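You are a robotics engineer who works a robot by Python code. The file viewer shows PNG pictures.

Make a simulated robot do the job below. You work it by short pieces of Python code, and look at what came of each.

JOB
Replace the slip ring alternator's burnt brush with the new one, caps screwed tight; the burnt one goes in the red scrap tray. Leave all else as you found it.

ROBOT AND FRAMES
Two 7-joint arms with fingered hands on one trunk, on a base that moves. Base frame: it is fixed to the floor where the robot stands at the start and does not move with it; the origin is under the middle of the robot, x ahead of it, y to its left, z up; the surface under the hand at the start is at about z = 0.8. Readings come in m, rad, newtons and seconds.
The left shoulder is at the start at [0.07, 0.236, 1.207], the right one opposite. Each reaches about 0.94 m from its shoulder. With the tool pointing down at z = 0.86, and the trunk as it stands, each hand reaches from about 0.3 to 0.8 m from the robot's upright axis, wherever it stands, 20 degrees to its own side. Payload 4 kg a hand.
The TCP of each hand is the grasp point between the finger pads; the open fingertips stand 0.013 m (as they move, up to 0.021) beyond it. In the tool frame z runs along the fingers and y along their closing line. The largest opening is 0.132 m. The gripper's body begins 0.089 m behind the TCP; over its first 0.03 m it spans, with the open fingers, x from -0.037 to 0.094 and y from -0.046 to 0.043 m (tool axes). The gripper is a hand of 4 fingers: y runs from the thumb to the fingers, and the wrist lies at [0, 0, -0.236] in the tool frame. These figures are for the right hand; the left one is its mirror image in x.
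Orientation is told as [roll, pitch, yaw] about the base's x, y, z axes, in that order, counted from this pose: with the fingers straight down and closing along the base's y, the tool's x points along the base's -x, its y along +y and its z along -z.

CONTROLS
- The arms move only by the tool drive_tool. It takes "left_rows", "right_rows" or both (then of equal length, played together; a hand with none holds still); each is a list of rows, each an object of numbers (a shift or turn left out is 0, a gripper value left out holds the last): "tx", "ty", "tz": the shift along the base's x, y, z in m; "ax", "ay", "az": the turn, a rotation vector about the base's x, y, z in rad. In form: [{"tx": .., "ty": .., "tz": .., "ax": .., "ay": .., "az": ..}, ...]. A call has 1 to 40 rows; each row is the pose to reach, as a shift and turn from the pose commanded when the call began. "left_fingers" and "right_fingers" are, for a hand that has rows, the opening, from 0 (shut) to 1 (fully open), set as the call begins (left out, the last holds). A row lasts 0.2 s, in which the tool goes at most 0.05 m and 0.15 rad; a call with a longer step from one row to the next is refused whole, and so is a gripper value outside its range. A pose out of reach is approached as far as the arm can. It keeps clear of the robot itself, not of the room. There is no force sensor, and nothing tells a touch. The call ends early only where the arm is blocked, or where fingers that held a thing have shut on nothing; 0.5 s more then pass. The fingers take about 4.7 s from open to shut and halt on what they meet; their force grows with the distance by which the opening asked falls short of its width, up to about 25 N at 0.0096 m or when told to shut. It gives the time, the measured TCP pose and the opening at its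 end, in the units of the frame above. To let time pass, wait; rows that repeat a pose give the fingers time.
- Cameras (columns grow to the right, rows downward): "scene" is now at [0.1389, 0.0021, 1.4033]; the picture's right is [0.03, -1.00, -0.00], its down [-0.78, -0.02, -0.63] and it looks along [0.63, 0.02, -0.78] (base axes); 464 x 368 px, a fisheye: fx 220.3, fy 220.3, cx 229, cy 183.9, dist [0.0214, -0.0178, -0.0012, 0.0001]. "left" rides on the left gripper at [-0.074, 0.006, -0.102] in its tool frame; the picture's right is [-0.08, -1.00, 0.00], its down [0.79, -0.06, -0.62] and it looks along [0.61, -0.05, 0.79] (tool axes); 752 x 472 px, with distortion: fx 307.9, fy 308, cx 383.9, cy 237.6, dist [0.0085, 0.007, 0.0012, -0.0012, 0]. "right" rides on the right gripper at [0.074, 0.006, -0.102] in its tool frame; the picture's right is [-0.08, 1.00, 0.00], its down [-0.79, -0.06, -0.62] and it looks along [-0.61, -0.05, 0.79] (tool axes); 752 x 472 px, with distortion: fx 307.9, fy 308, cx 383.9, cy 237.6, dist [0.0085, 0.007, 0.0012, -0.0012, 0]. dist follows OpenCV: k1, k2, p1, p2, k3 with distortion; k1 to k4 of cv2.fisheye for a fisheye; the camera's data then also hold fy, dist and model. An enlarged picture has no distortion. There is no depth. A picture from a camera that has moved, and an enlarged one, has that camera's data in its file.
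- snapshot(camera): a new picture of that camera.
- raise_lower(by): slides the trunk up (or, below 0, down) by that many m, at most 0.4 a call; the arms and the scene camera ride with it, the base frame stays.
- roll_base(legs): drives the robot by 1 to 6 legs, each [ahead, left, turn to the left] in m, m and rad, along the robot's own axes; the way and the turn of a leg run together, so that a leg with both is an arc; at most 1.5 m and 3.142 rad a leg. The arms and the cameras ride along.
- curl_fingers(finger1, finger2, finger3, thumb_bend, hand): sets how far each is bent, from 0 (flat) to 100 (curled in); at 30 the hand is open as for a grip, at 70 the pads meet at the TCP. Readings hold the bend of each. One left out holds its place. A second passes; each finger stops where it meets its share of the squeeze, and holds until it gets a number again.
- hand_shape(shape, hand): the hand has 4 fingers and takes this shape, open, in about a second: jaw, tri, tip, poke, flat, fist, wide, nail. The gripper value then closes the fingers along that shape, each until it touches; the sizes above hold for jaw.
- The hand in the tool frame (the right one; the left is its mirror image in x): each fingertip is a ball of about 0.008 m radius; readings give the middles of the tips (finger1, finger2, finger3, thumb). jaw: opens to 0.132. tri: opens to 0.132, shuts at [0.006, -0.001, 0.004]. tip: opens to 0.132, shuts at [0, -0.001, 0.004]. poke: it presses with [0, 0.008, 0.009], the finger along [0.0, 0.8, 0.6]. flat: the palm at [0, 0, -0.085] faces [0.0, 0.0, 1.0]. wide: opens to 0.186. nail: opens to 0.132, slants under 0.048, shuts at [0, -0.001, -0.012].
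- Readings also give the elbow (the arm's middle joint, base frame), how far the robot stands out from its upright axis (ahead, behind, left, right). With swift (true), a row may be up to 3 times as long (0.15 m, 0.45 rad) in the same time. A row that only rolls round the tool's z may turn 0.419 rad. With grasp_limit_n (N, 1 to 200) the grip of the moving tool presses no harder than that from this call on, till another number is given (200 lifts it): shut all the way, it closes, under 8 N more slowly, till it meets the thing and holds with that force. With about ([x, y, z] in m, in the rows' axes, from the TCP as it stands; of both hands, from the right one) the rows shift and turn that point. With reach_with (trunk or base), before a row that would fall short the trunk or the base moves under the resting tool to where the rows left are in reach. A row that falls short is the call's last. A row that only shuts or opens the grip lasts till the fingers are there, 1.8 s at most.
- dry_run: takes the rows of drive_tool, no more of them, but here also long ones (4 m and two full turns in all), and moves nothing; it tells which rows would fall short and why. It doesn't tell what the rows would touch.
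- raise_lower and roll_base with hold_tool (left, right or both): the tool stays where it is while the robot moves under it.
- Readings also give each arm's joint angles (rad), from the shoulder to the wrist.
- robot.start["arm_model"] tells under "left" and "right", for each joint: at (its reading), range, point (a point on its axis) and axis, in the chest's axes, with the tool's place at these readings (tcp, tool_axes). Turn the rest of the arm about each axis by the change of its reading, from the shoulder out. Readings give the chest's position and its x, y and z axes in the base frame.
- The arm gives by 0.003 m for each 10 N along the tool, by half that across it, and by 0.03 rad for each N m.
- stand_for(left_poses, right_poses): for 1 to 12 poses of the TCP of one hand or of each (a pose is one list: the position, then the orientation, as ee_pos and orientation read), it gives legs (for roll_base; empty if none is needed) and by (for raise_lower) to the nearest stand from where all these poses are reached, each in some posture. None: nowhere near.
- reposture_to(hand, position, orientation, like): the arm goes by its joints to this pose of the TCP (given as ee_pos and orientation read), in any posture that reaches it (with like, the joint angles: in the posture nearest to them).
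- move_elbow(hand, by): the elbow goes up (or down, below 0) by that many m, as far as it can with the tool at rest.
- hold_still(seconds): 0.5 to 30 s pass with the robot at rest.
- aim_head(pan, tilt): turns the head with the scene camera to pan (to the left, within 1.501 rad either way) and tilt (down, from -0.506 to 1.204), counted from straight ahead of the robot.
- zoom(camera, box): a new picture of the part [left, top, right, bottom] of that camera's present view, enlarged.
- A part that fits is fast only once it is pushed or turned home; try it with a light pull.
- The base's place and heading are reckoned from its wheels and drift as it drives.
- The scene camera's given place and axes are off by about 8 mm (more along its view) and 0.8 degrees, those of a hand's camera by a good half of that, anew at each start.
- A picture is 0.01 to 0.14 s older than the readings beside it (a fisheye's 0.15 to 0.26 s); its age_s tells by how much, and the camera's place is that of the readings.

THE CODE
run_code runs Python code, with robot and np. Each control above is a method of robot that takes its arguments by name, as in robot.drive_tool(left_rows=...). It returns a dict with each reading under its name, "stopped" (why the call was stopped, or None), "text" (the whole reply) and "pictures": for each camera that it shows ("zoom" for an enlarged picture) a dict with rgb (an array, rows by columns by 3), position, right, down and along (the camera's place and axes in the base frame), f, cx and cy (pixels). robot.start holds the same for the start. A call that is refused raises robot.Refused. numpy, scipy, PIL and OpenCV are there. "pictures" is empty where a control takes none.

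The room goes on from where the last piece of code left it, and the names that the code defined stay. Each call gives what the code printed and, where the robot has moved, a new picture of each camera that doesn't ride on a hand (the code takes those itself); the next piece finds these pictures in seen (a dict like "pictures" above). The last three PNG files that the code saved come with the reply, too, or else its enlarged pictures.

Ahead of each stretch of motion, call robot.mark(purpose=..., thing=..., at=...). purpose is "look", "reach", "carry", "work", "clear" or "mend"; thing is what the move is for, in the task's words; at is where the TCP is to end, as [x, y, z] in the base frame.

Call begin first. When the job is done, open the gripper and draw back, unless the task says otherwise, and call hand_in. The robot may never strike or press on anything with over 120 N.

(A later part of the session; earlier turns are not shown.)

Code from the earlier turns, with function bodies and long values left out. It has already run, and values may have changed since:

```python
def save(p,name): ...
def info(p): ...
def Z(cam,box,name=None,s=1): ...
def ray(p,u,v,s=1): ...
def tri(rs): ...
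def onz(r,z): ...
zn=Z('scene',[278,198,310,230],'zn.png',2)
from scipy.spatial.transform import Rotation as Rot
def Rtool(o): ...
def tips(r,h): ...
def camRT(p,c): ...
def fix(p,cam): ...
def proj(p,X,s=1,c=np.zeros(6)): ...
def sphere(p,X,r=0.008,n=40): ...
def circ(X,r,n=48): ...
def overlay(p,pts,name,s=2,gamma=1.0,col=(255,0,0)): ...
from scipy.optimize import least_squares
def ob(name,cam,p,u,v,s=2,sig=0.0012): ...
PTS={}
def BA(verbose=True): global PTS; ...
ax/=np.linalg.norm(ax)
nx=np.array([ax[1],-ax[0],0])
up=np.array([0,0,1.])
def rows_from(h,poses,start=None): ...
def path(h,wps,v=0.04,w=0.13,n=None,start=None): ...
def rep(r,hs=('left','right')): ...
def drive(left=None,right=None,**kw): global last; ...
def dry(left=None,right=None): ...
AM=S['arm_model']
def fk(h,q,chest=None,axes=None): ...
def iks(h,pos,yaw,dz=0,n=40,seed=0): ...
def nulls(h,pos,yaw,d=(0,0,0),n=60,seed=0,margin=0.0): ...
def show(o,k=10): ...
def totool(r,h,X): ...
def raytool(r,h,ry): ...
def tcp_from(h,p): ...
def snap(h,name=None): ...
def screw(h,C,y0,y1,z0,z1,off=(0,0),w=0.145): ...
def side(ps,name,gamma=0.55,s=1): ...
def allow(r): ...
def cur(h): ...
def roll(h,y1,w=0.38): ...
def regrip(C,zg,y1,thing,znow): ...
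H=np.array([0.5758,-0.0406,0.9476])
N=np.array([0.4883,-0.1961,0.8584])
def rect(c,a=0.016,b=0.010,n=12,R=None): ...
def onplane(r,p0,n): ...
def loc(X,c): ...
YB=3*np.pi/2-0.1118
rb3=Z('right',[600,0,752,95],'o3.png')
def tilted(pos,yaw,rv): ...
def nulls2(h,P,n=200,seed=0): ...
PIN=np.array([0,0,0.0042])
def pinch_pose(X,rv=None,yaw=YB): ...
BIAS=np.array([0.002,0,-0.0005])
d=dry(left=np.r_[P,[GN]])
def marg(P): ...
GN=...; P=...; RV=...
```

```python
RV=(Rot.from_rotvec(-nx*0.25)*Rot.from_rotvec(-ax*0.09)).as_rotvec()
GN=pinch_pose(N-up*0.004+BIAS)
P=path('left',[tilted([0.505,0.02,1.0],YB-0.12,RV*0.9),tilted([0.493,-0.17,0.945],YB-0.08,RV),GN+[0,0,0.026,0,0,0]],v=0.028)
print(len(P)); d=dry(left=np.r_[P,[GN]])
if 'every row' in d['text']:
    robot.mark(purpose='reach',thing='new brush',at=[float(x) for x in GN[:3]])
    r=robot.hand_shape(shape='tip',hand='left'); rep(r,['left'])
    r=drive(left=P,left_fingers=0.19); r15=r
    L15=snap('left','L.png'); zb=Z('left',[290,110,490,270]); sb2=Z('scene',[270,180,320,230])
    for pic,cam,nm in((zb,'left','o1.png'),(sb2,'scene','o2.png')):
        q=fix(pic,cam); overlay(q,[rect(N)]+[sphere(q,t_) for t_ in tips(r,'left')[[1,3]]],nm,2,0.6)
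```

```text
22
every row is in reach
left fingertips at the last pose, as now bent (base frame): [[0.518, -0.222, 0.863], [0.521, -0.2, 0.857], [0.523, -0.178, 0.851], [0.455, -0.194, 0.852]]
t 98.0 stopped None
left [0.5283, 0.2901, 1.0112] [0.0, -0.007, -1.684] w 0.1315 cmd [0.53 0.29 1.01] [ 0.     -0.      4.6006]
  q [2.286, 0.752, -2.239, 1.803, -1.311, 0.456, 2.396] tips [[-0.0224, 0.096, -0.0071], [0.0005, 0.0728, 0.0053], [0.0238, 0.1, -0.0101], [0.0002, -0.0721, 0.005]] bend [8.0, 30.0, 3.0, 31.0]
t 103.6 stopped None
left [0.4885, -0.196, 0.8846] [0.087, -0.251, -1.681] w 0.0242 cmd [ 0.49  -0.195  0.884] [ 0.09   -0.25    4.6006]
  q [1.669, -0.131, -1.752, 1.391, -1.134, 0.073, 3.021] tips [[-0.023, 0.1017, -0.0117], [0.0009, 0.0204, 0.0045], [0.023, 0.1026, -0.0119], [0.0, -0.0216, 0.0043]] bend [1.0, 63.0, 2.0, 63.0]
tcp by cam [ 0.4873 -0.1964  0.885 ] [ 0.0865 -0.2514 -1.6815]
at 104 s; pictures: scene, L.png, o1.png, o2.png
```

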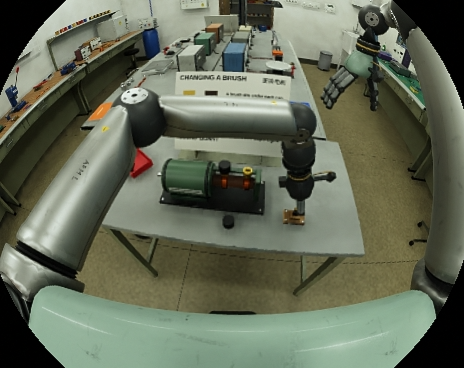

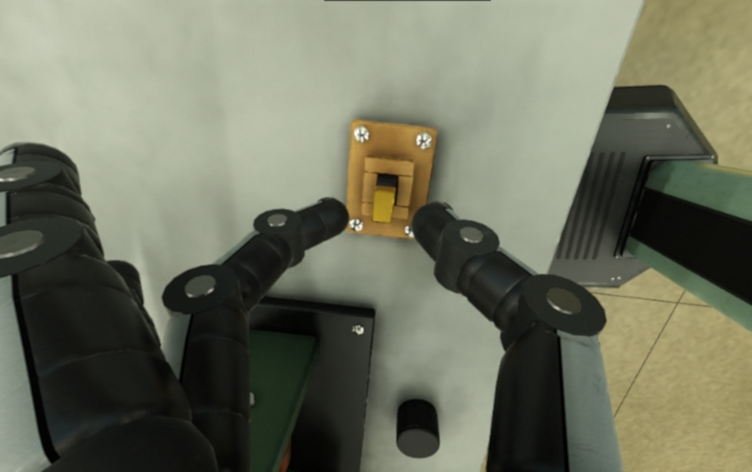

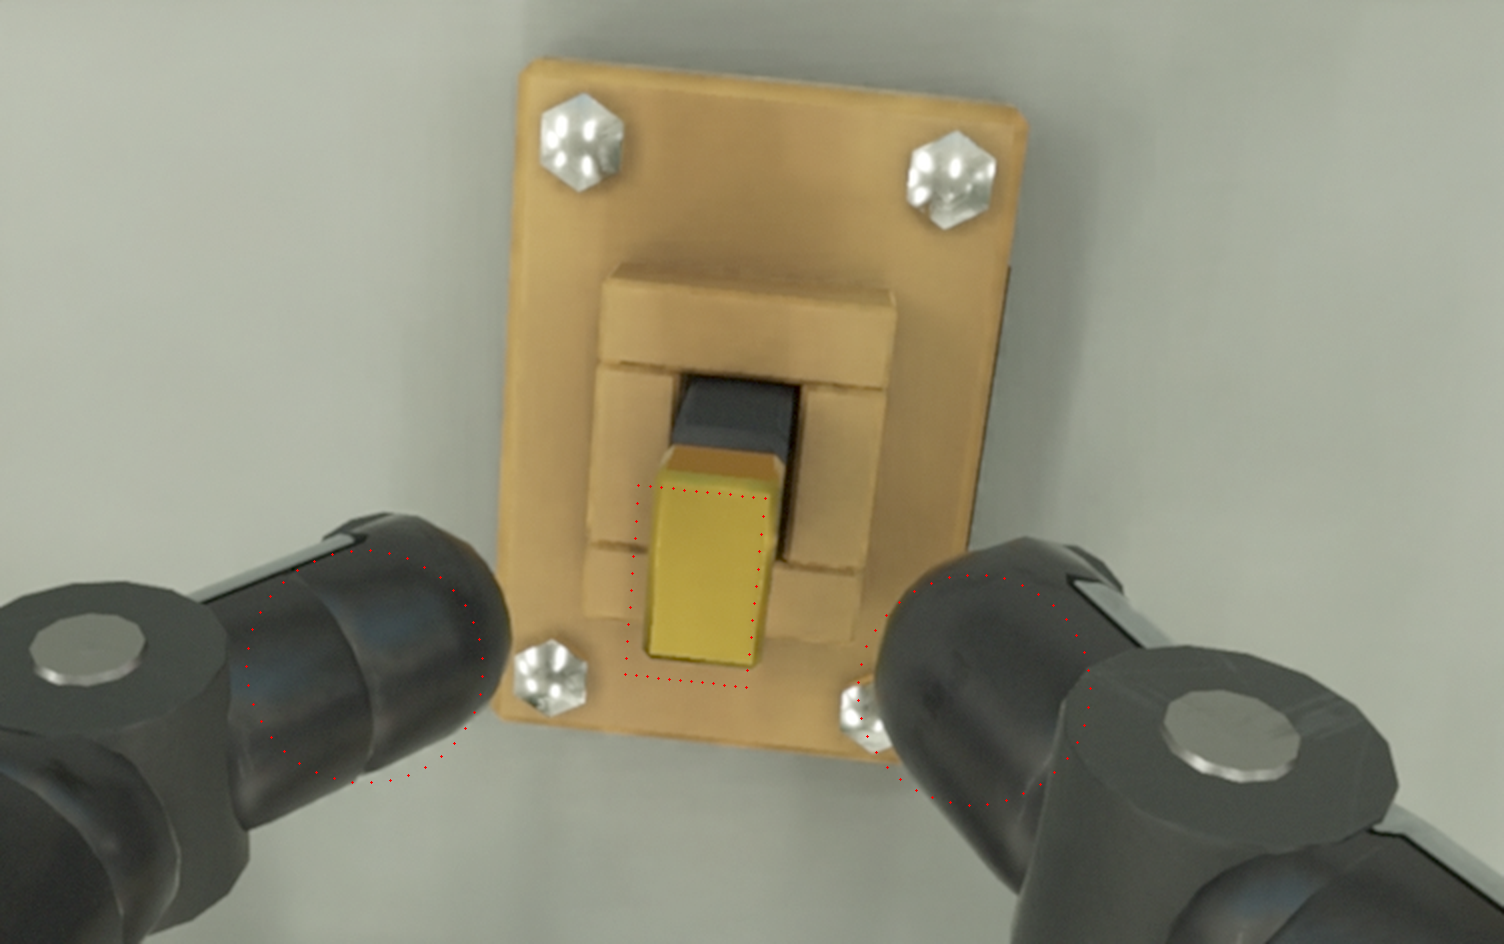

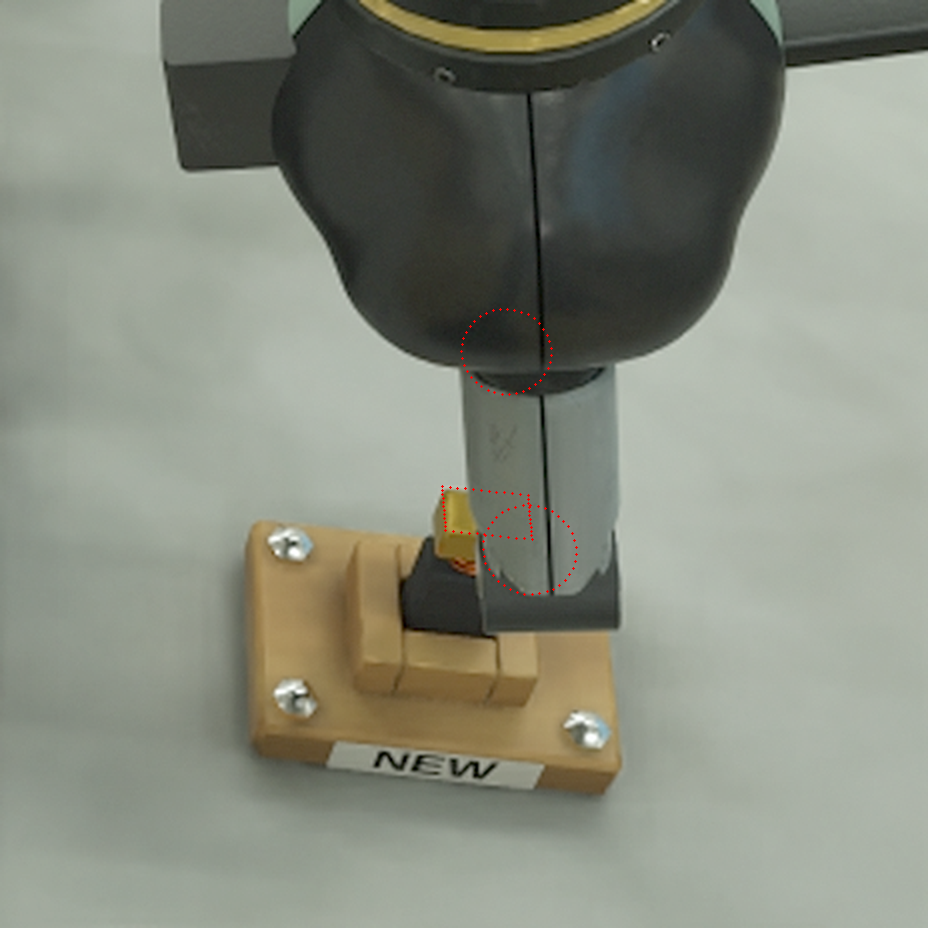

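```python
for n,uv in(('nBR',(581,142)),('nFR',(951,179)),('nBL',(550,677)),('brass',(711,569))): ob(n,'left',zb,*uv,2,0.002)
ob('nBL','scene',zn,321,405); ob('nBL','scene',sb2,291,544); ob('nFL','scene',sb2,295,698); ob('nFR','scene',sb2,586,730); ob('bFR','left',L15,358.5,329,1,0.002)
BA(['brass','nBR','nFR','nBL','capB','bFR'])
def tray_tool(pic,u,v,s=2):
    pos,o=tcp_from('left',pic); R=Rtool(o); oo,d=ray(fix(pic,'left'),u,v,s); return (oo-pos)@R, d@R
def est(r,pic):
    pos,o=tcp_from('left',pic); return (pos+r['left_ee_pos'])/2, Rtool(o)
pos,R=est(r15,zb); o,d=tray_tool(zb,711,569); Nn=onz((pos+R@o,R@d),PTS['brass'][2]); print(Nn,pos)
RV=(Rot.from_rotvec(-nx*0.25)*Rot.from_rotvec(-ax*0.065)).as_rotvec()
N=(Nn+PTS['brass'])/2
GN=pinch_pose(N-up*0.0042+(cur('left')[:3]-pos)*[1,0.5,1]); print(GN)
r=drive(left=path('left',[GN],v=0.009),left_fingers=0.15)
zb=Z('left',[290,110,490,270]); sb2=Z('scene',[270,180,320,230]); pos,R=est(r,zb); print('pinch',pos+R@PIN,'head',N-up*0.004)
o,d=tray_tool(zb,711,569)
pc,oc=tcp_from('left',zb); X=pc+Rtool(oc)@PIN
overlay(fix(zb,'left'),[rect(X+up*0.004),rect(X-up*0.004)],'o1.png',2,0.6); overlay(fix(sb2,'scene'),[rect(N)],'o2.png',2,0.6)
```

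```text
scene [-0.001   0.0005 -0.0195  0.0101 -0.0037  0.0133] +- [0.0019 0.0018 0.0009 0.0029 0.0028 0.0019]
left [ 0.003  -0.0012  0.0048  0.0018 -0.0028  0.0097] +- [0.0007 0.0007 0.0007 0.0029 0.002  0.0023]
right [ 0.0059  0.0008  0.0087  0.0087 -0.0027 -0.0021] +- [0.0009 0.0007 0.0009 0.003  0.0032 0.0027]
capB [ 0.5761 -0.0406  0.9512] [0.0007 0.0006 0.0009] [0.1, 1.2, 0.5, 0.9]
bFR [ 0.512  -0.0868  0.813 ] [0.0007 0.0006 0.0012] [0.5, 0.8, 0.6, 1.0]
brass [ 0.4874 -0.1968  0.8574] [0.0007 0.0006 0.0013] [0.3, 0.8, 0.3]
nBR [ 0.502  -0.2264  0.8137] [0.0008 0.0007 0.0014] [0.2, 0.3, 0.1]
nFR [ 0.4661 -0.2222  0.8137] [0.0008 0.0007 0.0014] [1.7, 0.1, 0.7, 0.2]
nBL [ 0.5084 -0.171   0.8137] [0.0008 0.0007 0.0014] [0.1, 0.3, 0.1]
[ 0.4877 -0.1971  0.8574] [ 0.4879 -0.1962  0.8848]
[ 0.4895 -0.1953  0.8565  0.065  -0.25    4.6006]
t 105.1 stopped None
left [0.4879, -0.1956, 0.857] [0.064, -0.251, -1.676] w 0.021 cmd [ 0.4895 -0.1953  0.8565] [ 0.065  -0.25    4.6006]
  q [1.573, -0.136, -1.721, 1.335, -1.162, 0.017, 2.953] tips [[-0.0228, 0.1002, -0.0098], [0.0007, 0.0184, 0.0048], [0.0231, 0.1021, -0.0106], [-0.0001, -0.0201, 0.0025]] bend [2.0, 64.0, 1.0, 63.0]
pinch [ 0.4876 -0.1966  0.8535] head [ 0.4875 -0.197   0.8534]
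at 105 s; pictures: scene, o1.png, o2.png
```

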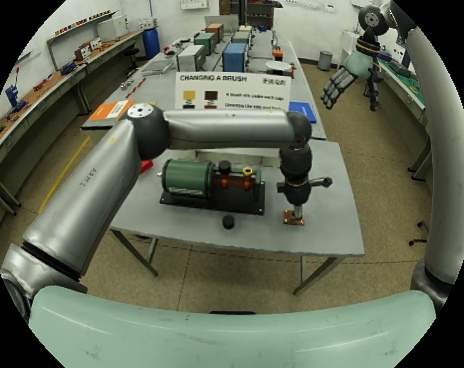

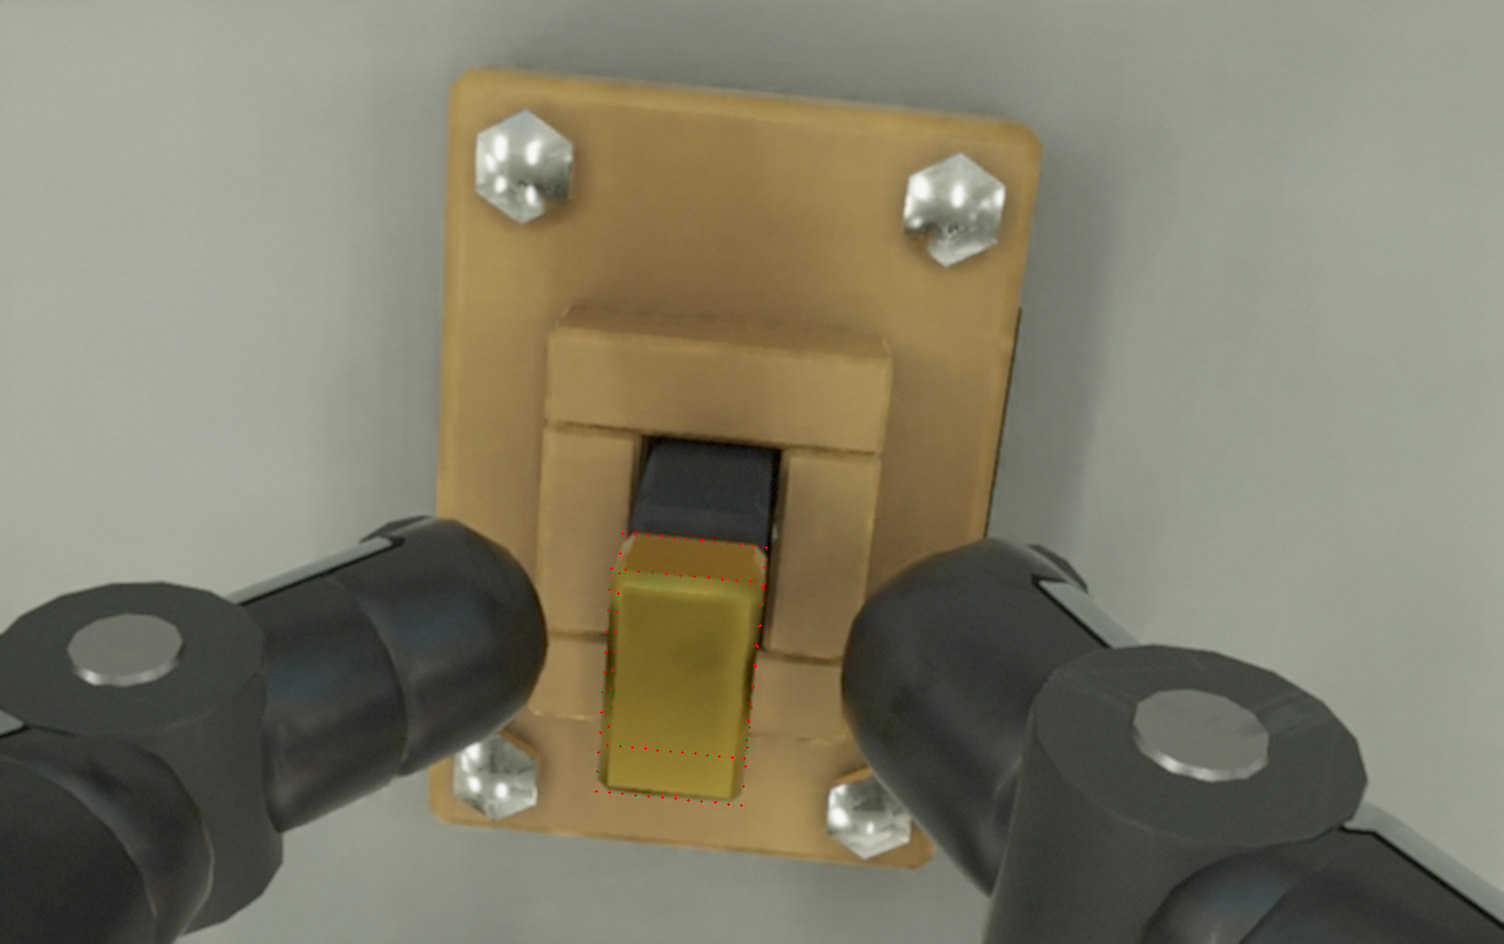

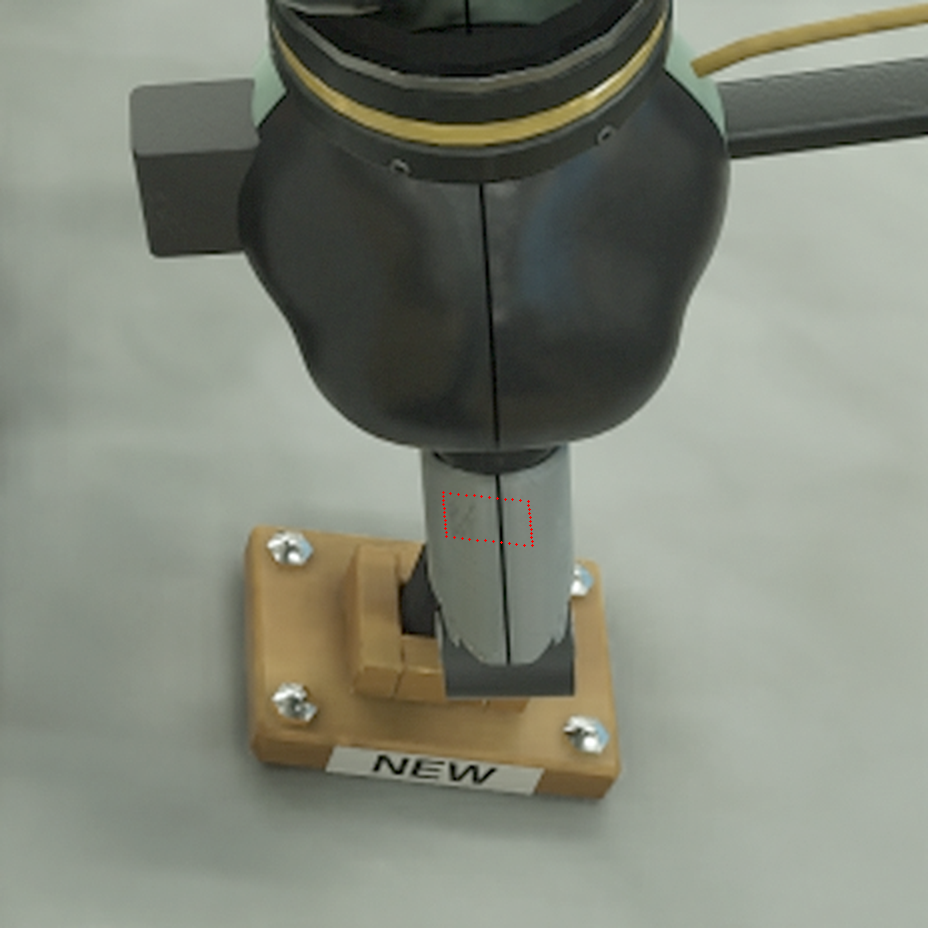

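```python
zref=zb; rref=r
r=drive(left=[GN]*4,left_fingers=0.0,grasp_limit_n=9)
za=Z('left',[290,110,490,270])
tp=np.array(r['left_fingertips']); gap=tp[1,1]-tp[3,1]; print(gap)
if 0.021<gap<0.028:
    robot.mark(purpose='carry',thing='new brush',at=[0.577,-0.04,0.949])
    r=drive(left=path('left',[GN+[0,0,0.03,0,0,0]],v=0.009))
zb=Z('left',[290,110,490,270]); side([za,zb],'o1.png'); sb3=Z('scene',[270,180,320,230],'o2.png',2)
pc,oc=tcp_from('left',zb); X=pc+Rtool(oc)@PIN
overlay(fix(zb,'left'),[rect(X+up*0.004),rect(X-up*0.012),rect(X-up*0.042)],'o3.png',2,0.6)
```

```text
t 107.2 stopped None
left [0.488, -0.1956, 0.8572] [0.064, -0.251, -1.676] w 0.0065 cmd [ 0.4895 -0.1953  0.8565] [ 0.065  -0.25    4.6006]
  q [1.573, -0.136, -1.721, 1.337, -1.162, 0.017, 2.953] tips [[-0.0232, 0.0861, 0.0003], [0.0003, 0.0102, 0.0051], [0.0231, 0.0881, -0.0015], [-0.0004, -0.0123, 0.0024]] bend [18.0, 69.0, 17.0, 68.0]
0.0225
t 108.8 stopped None
left [0.4874, -0.1959, 0.8888] [0.068, -0.252, -1.677] w 0.0066 cmd [ 0.4895 -0.1953  0.8865] [ 0.065  -0.25    4.6006]
  q [1.614, -0.129, -1.676, 1.356, -1.211, 0.042, 2.972] tips [[-0.0219, 0.0781, 0.0025], [0.0003, 0.0102, 0.0051], [0.0226, 0.0772, 0.0032], [-0.0004, -0.0123, 0.0024]] bend [26.0, 69.0, 27.0, 68.0]
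at 109 s; pictures: scene, o1.png, o2.png, o3.png
```

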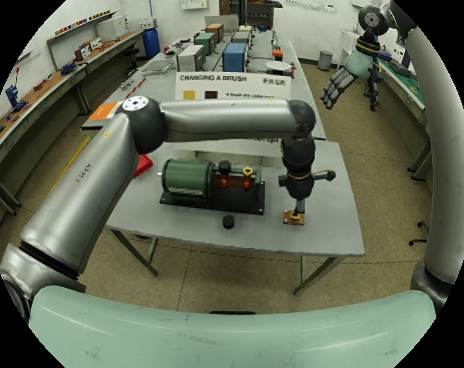

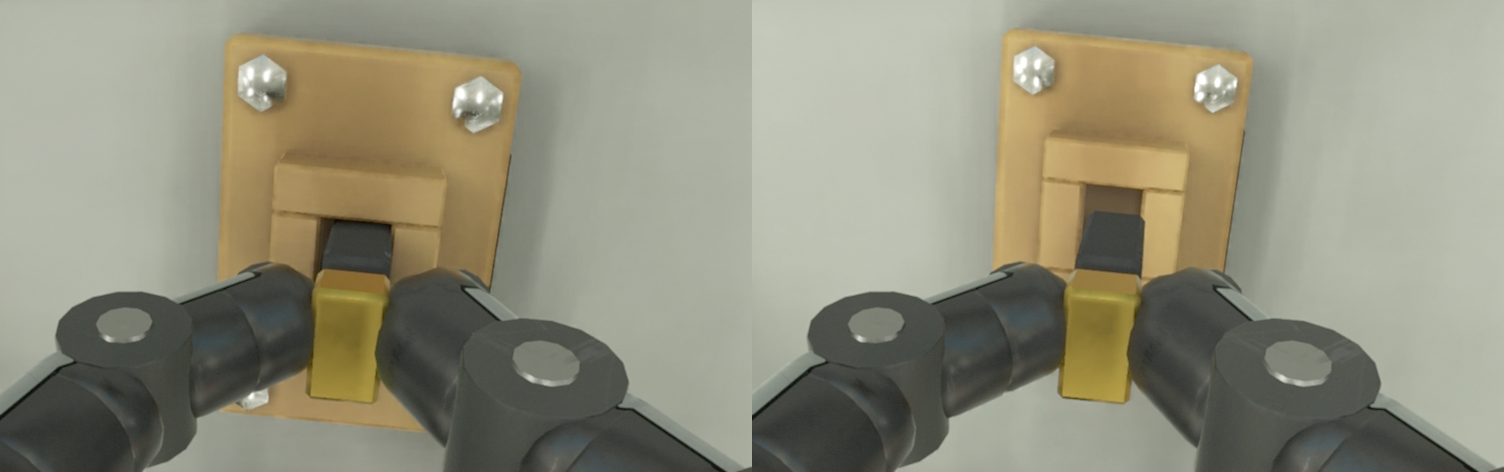

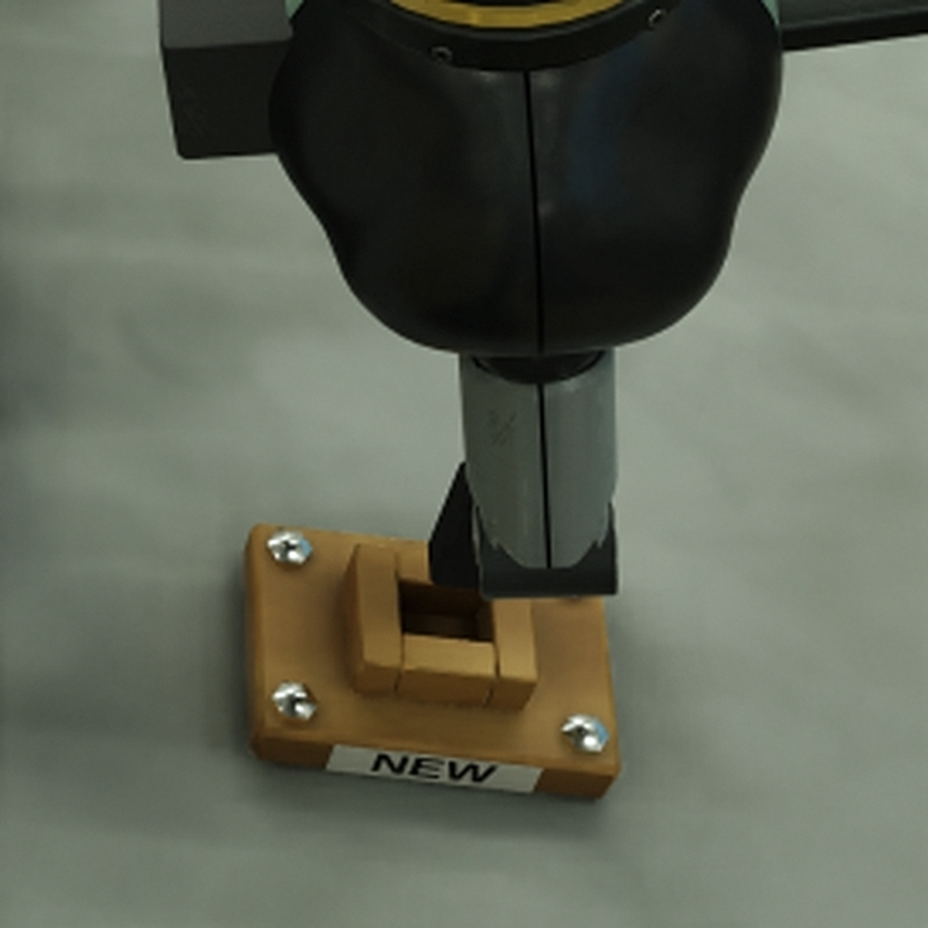

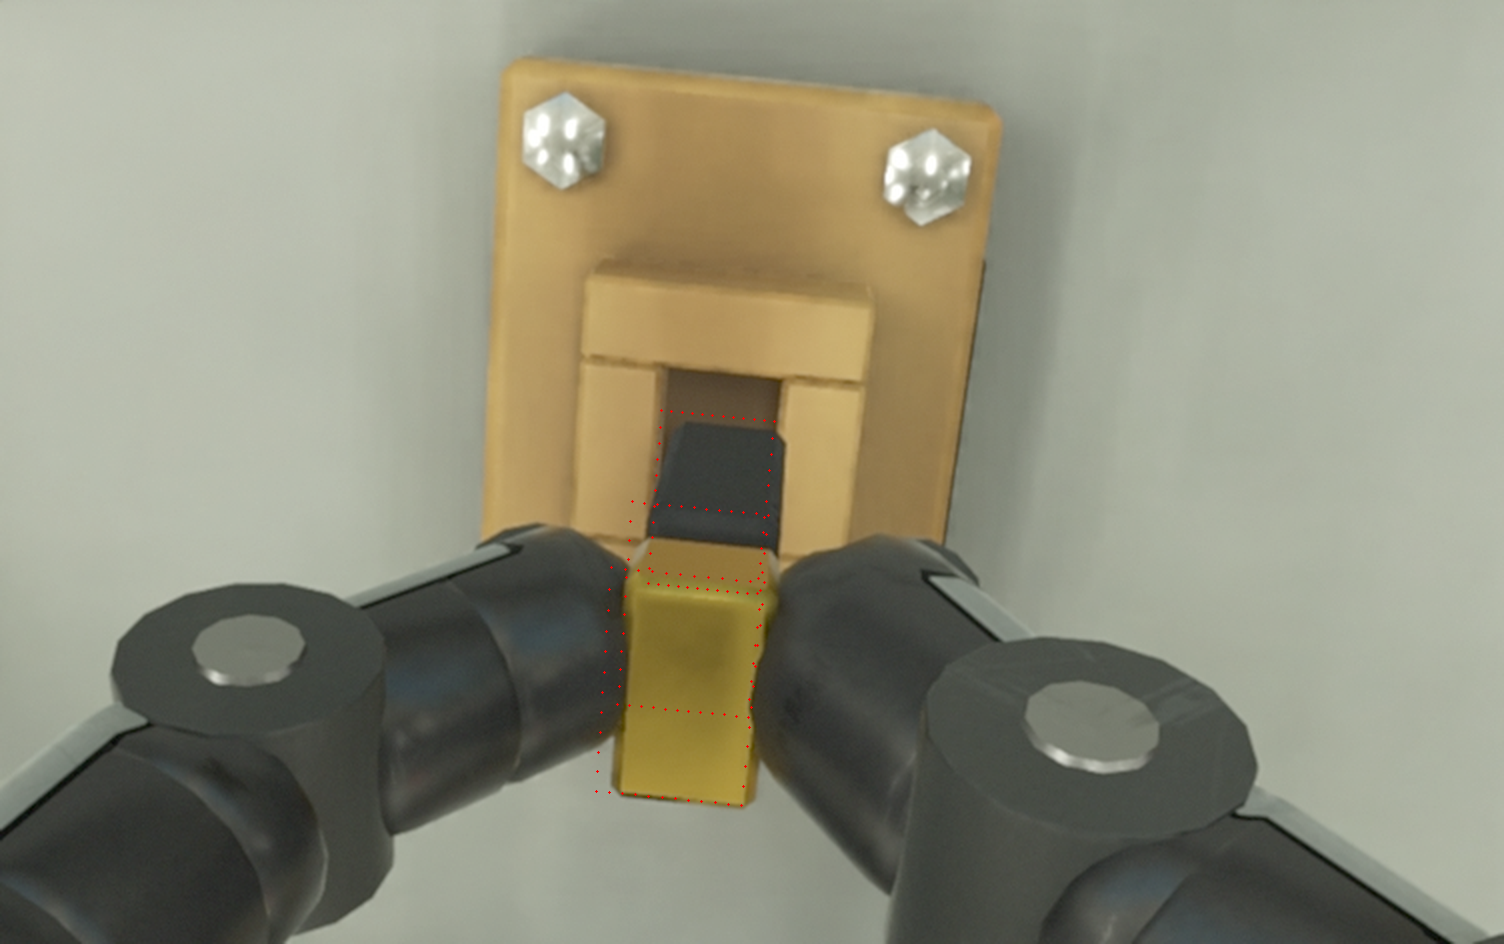

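```python
SL=np.array([0.576,-0.0405,0.9337])
T=pinch_pose(SL+up*0.047+[0.003,0,-0.0005])
P=path('left',[tilted([0.51,-0.17,0.965],YB-0.05,RV),tilted([0.56,-0.07,0.998],YB,RV),T+[0,0,0.008,0,0,0],T],v=0.022)
d=dry(left=P)
if 'every row' in d['text']:
    r=drive(left=P)
def look3():
    global zb,sb3,rb3
    zb=Z('left',[320,130,450,240]); sb3=Z('scene',[228,145,268,185]); rb3=Z('right',[660,0,730,44])
    overlay(zb,[],'o1.png',2,0.6); overlay(sb3,[],None,6,0.6).crop((1000,1100,1800,2000)).save('o2.png'); overlay(rb3,[],'o3.png',2,0.6)
look3(); print(est(r,zb)[0])
```

```text
every row is in reach
left fingertips at the last pose, as now bent (base frame): [[0.653, -0.07, 0.993], [0.588, -0.042, 0.981], [0.656, -0.026, 0.981], [0.566, -0.04, 0.981]]
t 112.0 stopped None
left [0.5772, -0.0401, 0.9858] [0.067, -0.253, -1.684] w 0.0066 cmd [ 0.5788 -0.0394  0.9843] [ 0.065  -0.25    4.6006]
  q [1.81, 0.225, -1.674, 1.429, -1.29, 0.284, 2.728] tips [[-0.0219, 0.0781, 0.0025], [0.0003, 0.0102, 0.0051], [0.0226, 0.0772, 0.0032], [-0.0004, -0.0123, 0.0024]] bend [26.0, 69.0, 27.0, 68.0]
[ 0.5764 -0.0402  0.9859]
at 112 s; pictures: scene, o1.png, o2.png, o3.png
```

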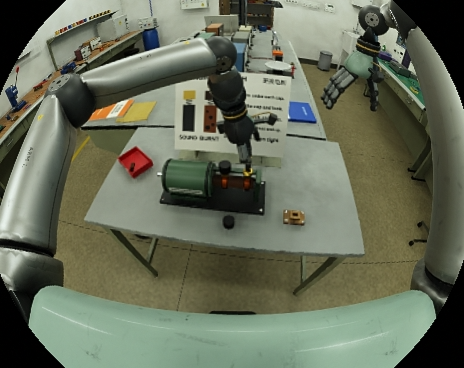

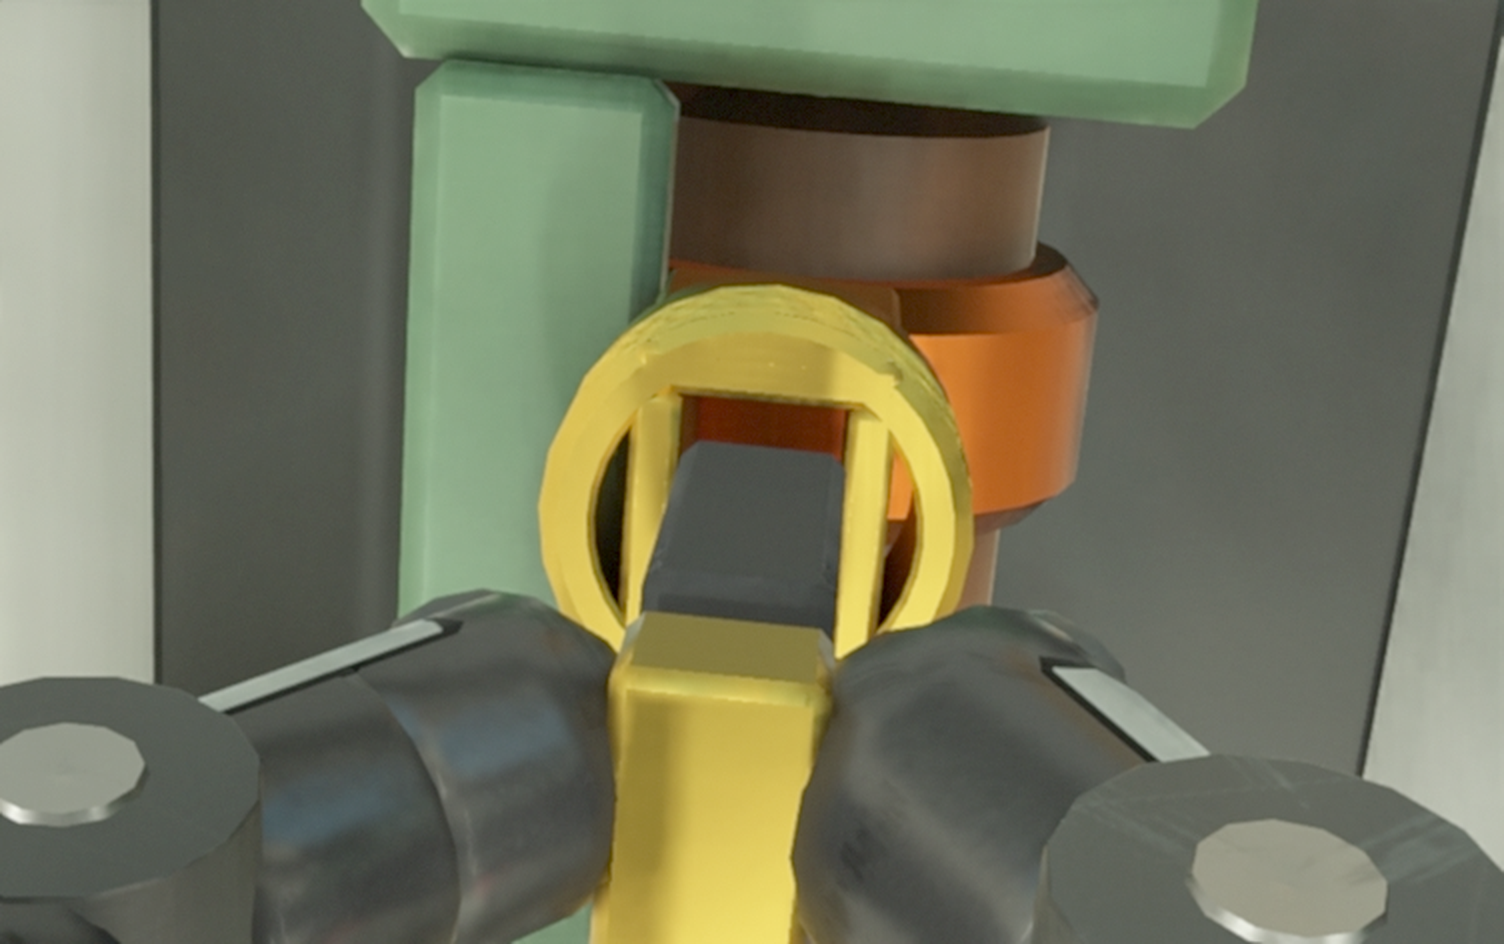

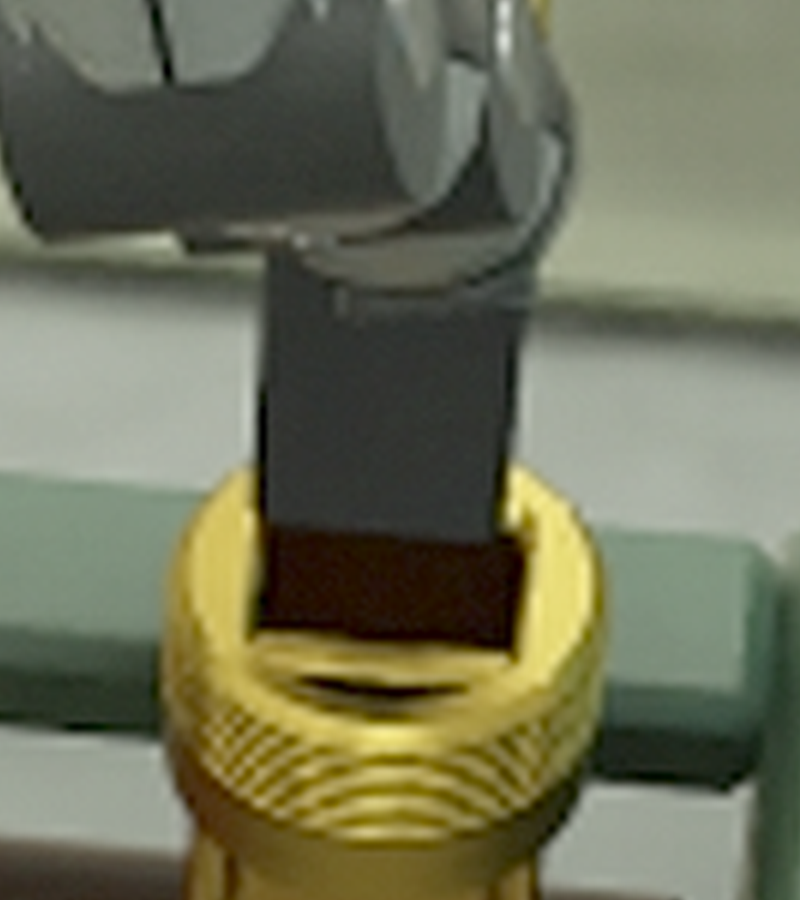

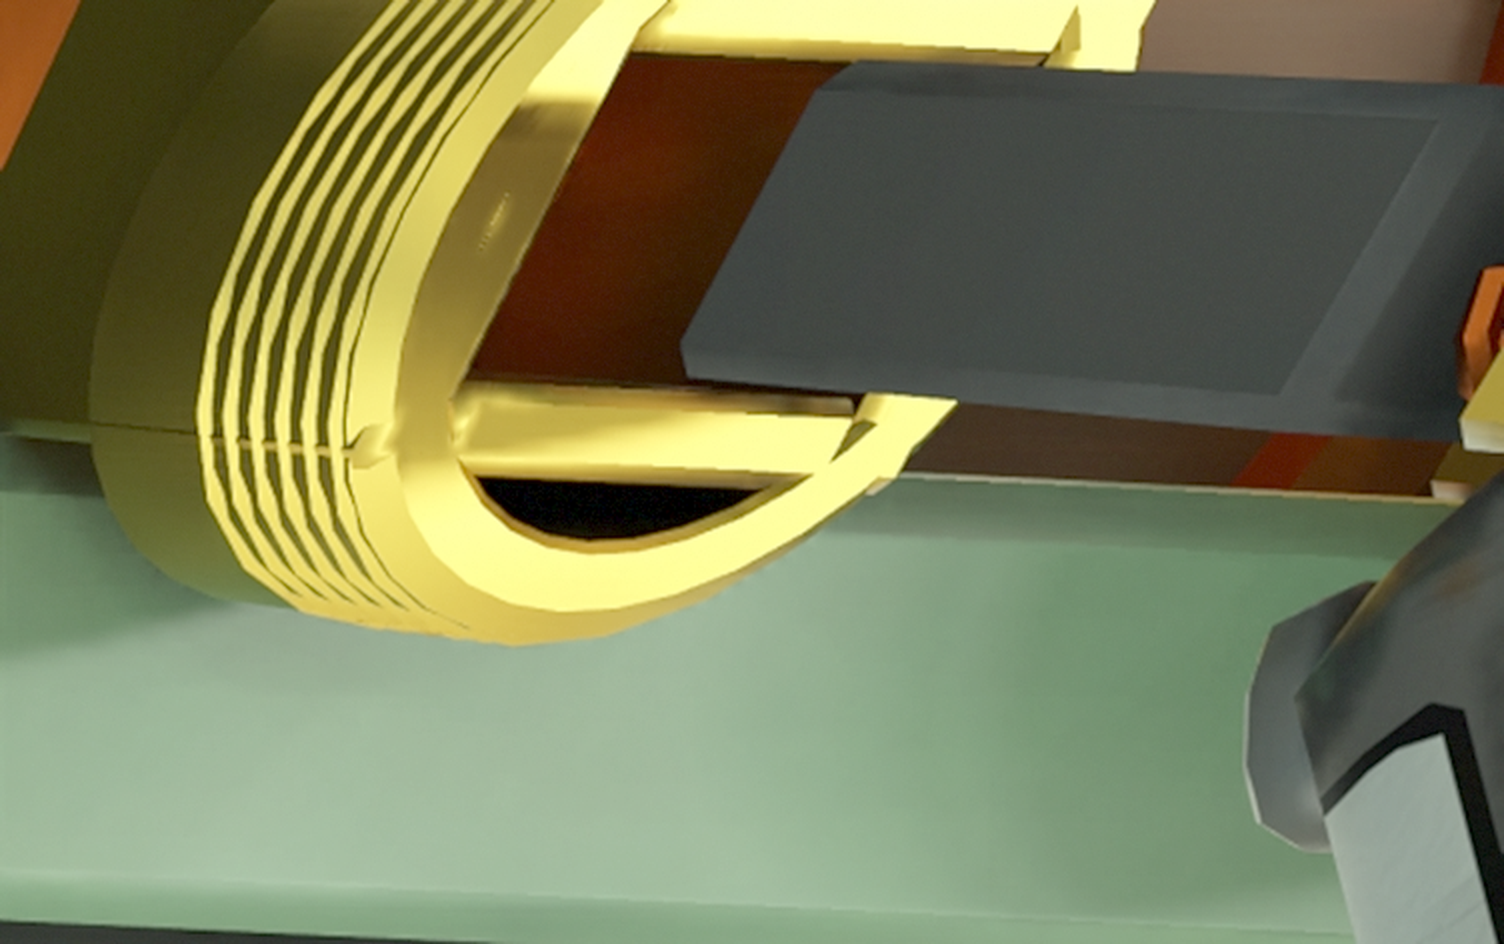

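```python
ps=fix(sb3,'scene'); pr=fix(rb3,'right'); pl=fix(zb,'left')
def offs(ob_slot,ob_brush):
    # slot features: scene front edge mid, right cam right edge mid, left cam right edge mid
    fs=[(ps,SL-nx*0.0056,6),(pr,SL-ax*0.0086,2),(pl,SL-ax*0.0086,2)]
    fb=[-nx*0.005,-ax*0.008,-ax*0.008]
    def f(d):
        return np.concatenate([((proj(p,SL+d+b,s)-proj(p,X,s))[0]-(np.array(ub)-us))/(p['f']*s)*np.linalg.norm(p['position']-SL) for (p,X,s),b,us,ub in zip(fs,fb,ob_slot,ob_brush)])
    s=least_squares(f,np.zeros(3)); return s.x,s.fun
d,res_=offs([(384,640),(546,215),(766,402)],[(378,535),(751,216),(764,447)]); print(d,res_)
T2=cur('left').copy(); T2[:2]-=np.clip(d[:2],-0.001,0.001)
r=drive(left=[T2+[0,0,z,0,0,0] for z in(-0.002,-0.004,-0.006,-0.008,-0.010,-0.0125)])
look3(); print(est(r,zb)[0])
```

```text
[-0.0002  0.0005  0.0089] [ 0.0004  0.0002  0.      0.     -0.0001  0.0004]
t 113.8 stopped None
left [0.5774, -0.0399, 0.9737] [0.067, -0.255, -1.684] w 0.0066 cmd [ 0.579  -0.0399  0.9718] [ 0.065  -0.25    4.6006]
  q [1.789, 0.225, -1.681, 1.428, -1.276, 0.267, 2.724] tips [[-0.0219, 0.0781, 0.0025], [0.0003, 0.0102, 0.0051], [0.0226, 0.0772, 0.0032], [-0.0004, -0.0123, 0.0024]] bend [26.0, 69.0, 27.0, 68.0]
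[ 0.5772 -0.0399  0.9736]
at 114 s; pictures: scene, o1.png, o2.png, o3.png
```

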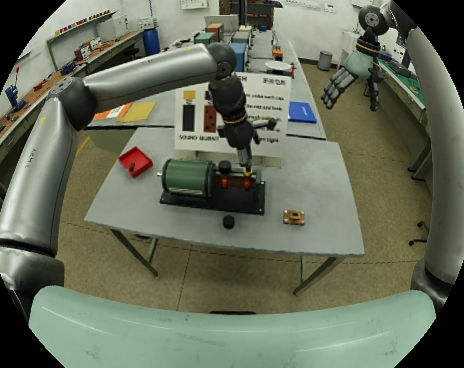

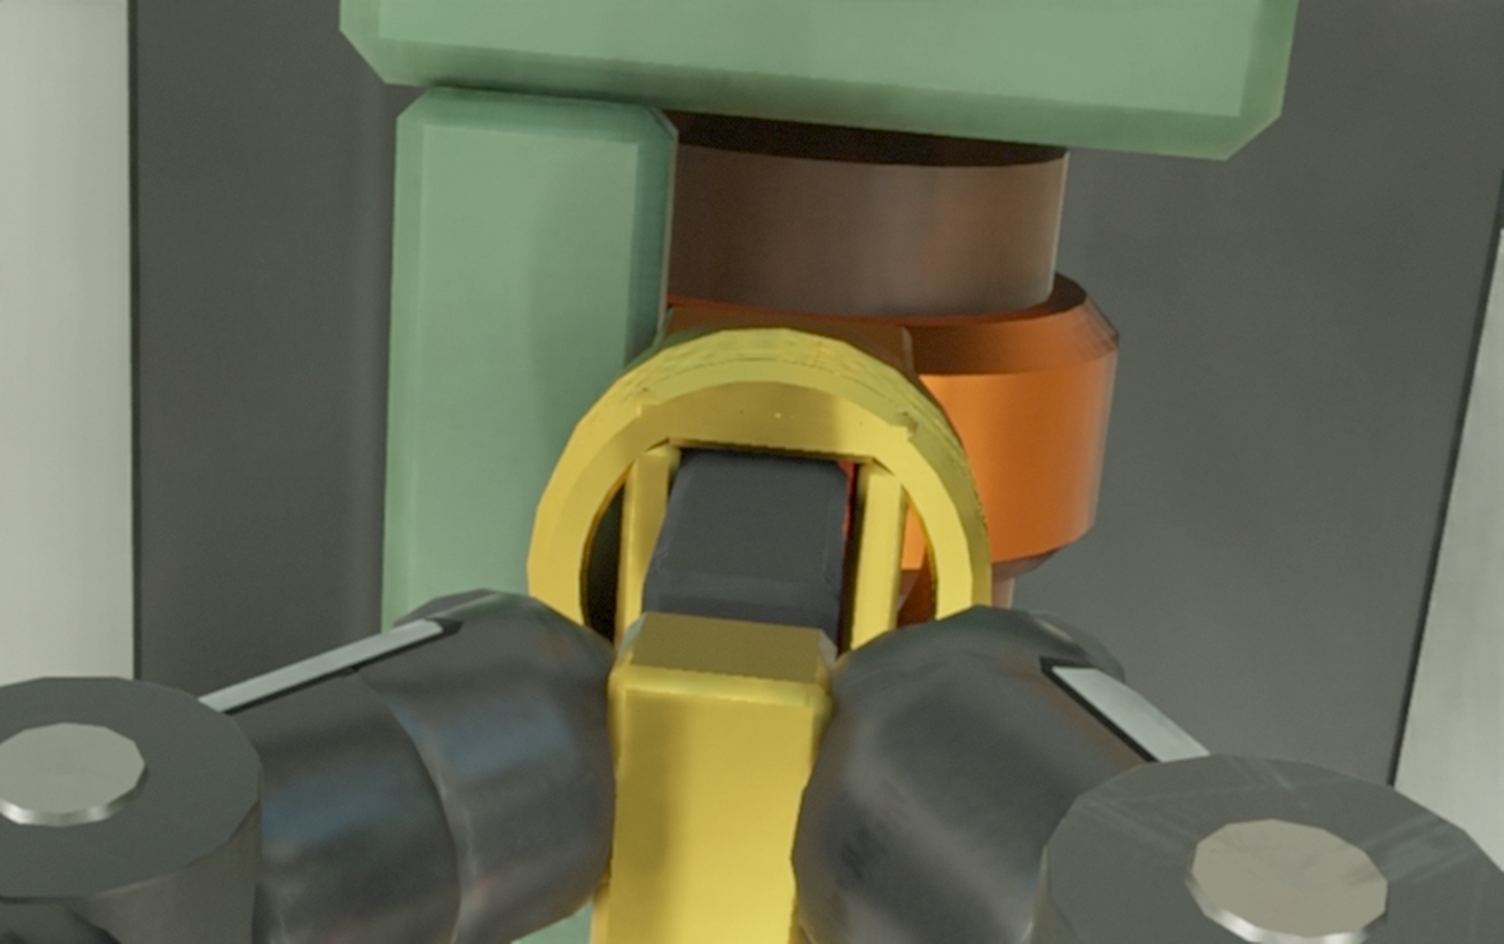

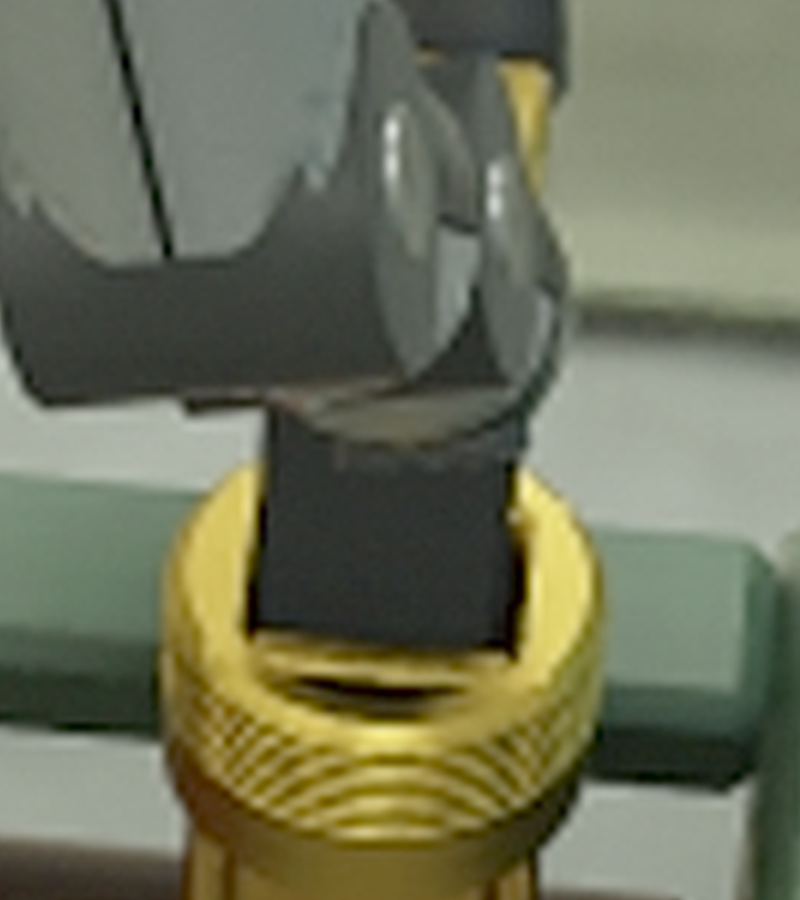

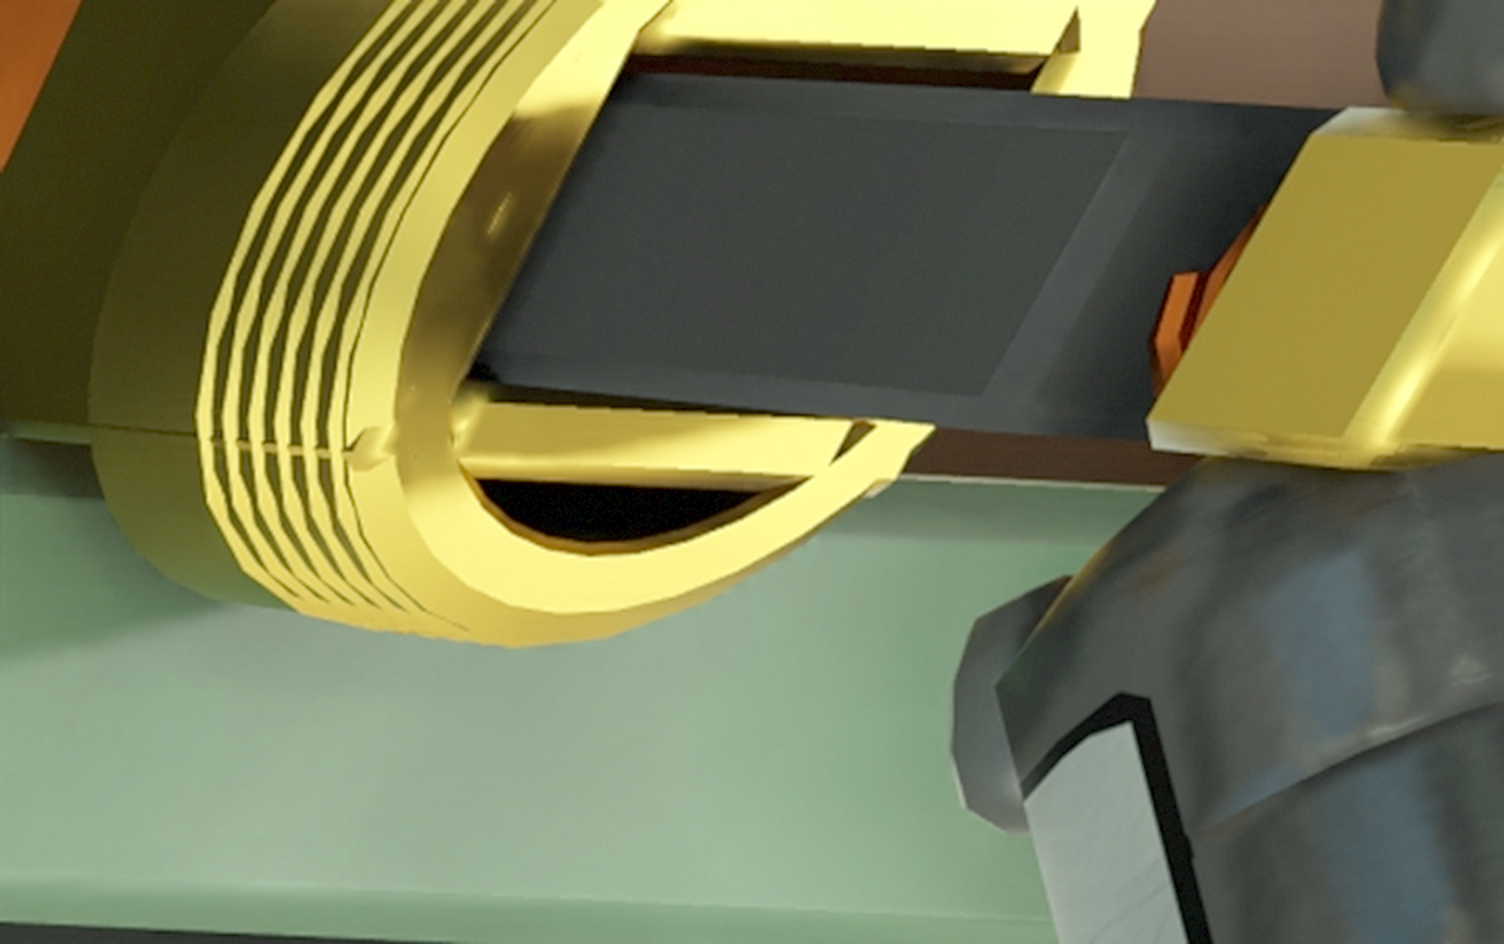

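```python
T3=cur('left').copy(); T3[0]-=0.0007; T3[2]=0.9458
robot.mark(purpose='work',thing='new brush',at=[float(x) for x in T3[:3]])
r=drive(left=path('left',[T3],v=0.005))
look3(); print(est(r,zb)[0])
overlay(fix(rb3,'right'),[rect(H),rect(H-up*0.008),circ(SL,0.013)],'o3.png',2,0.7)
```

```text
t 115.6 stopped None
left [0.5767, -0.0408, 0.9476] [0.067, -0.255, -1.686] w 0.0066 cmd [ 0.5783 -0.0399  0.9458] [ 0.065  -0.25    4.6006]
  q [1.758, 0.227, -1.712, 1.442, -1.232, 0.239, 2.73] tips [[-0.0219, 0.0781, 0.0025], [0.0003, 0.0102, 0.0051], [0.0226, 0.0772, 0.0032], [-0.0004, -0.0123, 0.0024]] bend [26.0, 69.0, 27.0, 68.0]
[ 0.5762 -0.04    0.948 ]
at 116 s; pictures: scene, o1.png, o2.png, o3.png
```

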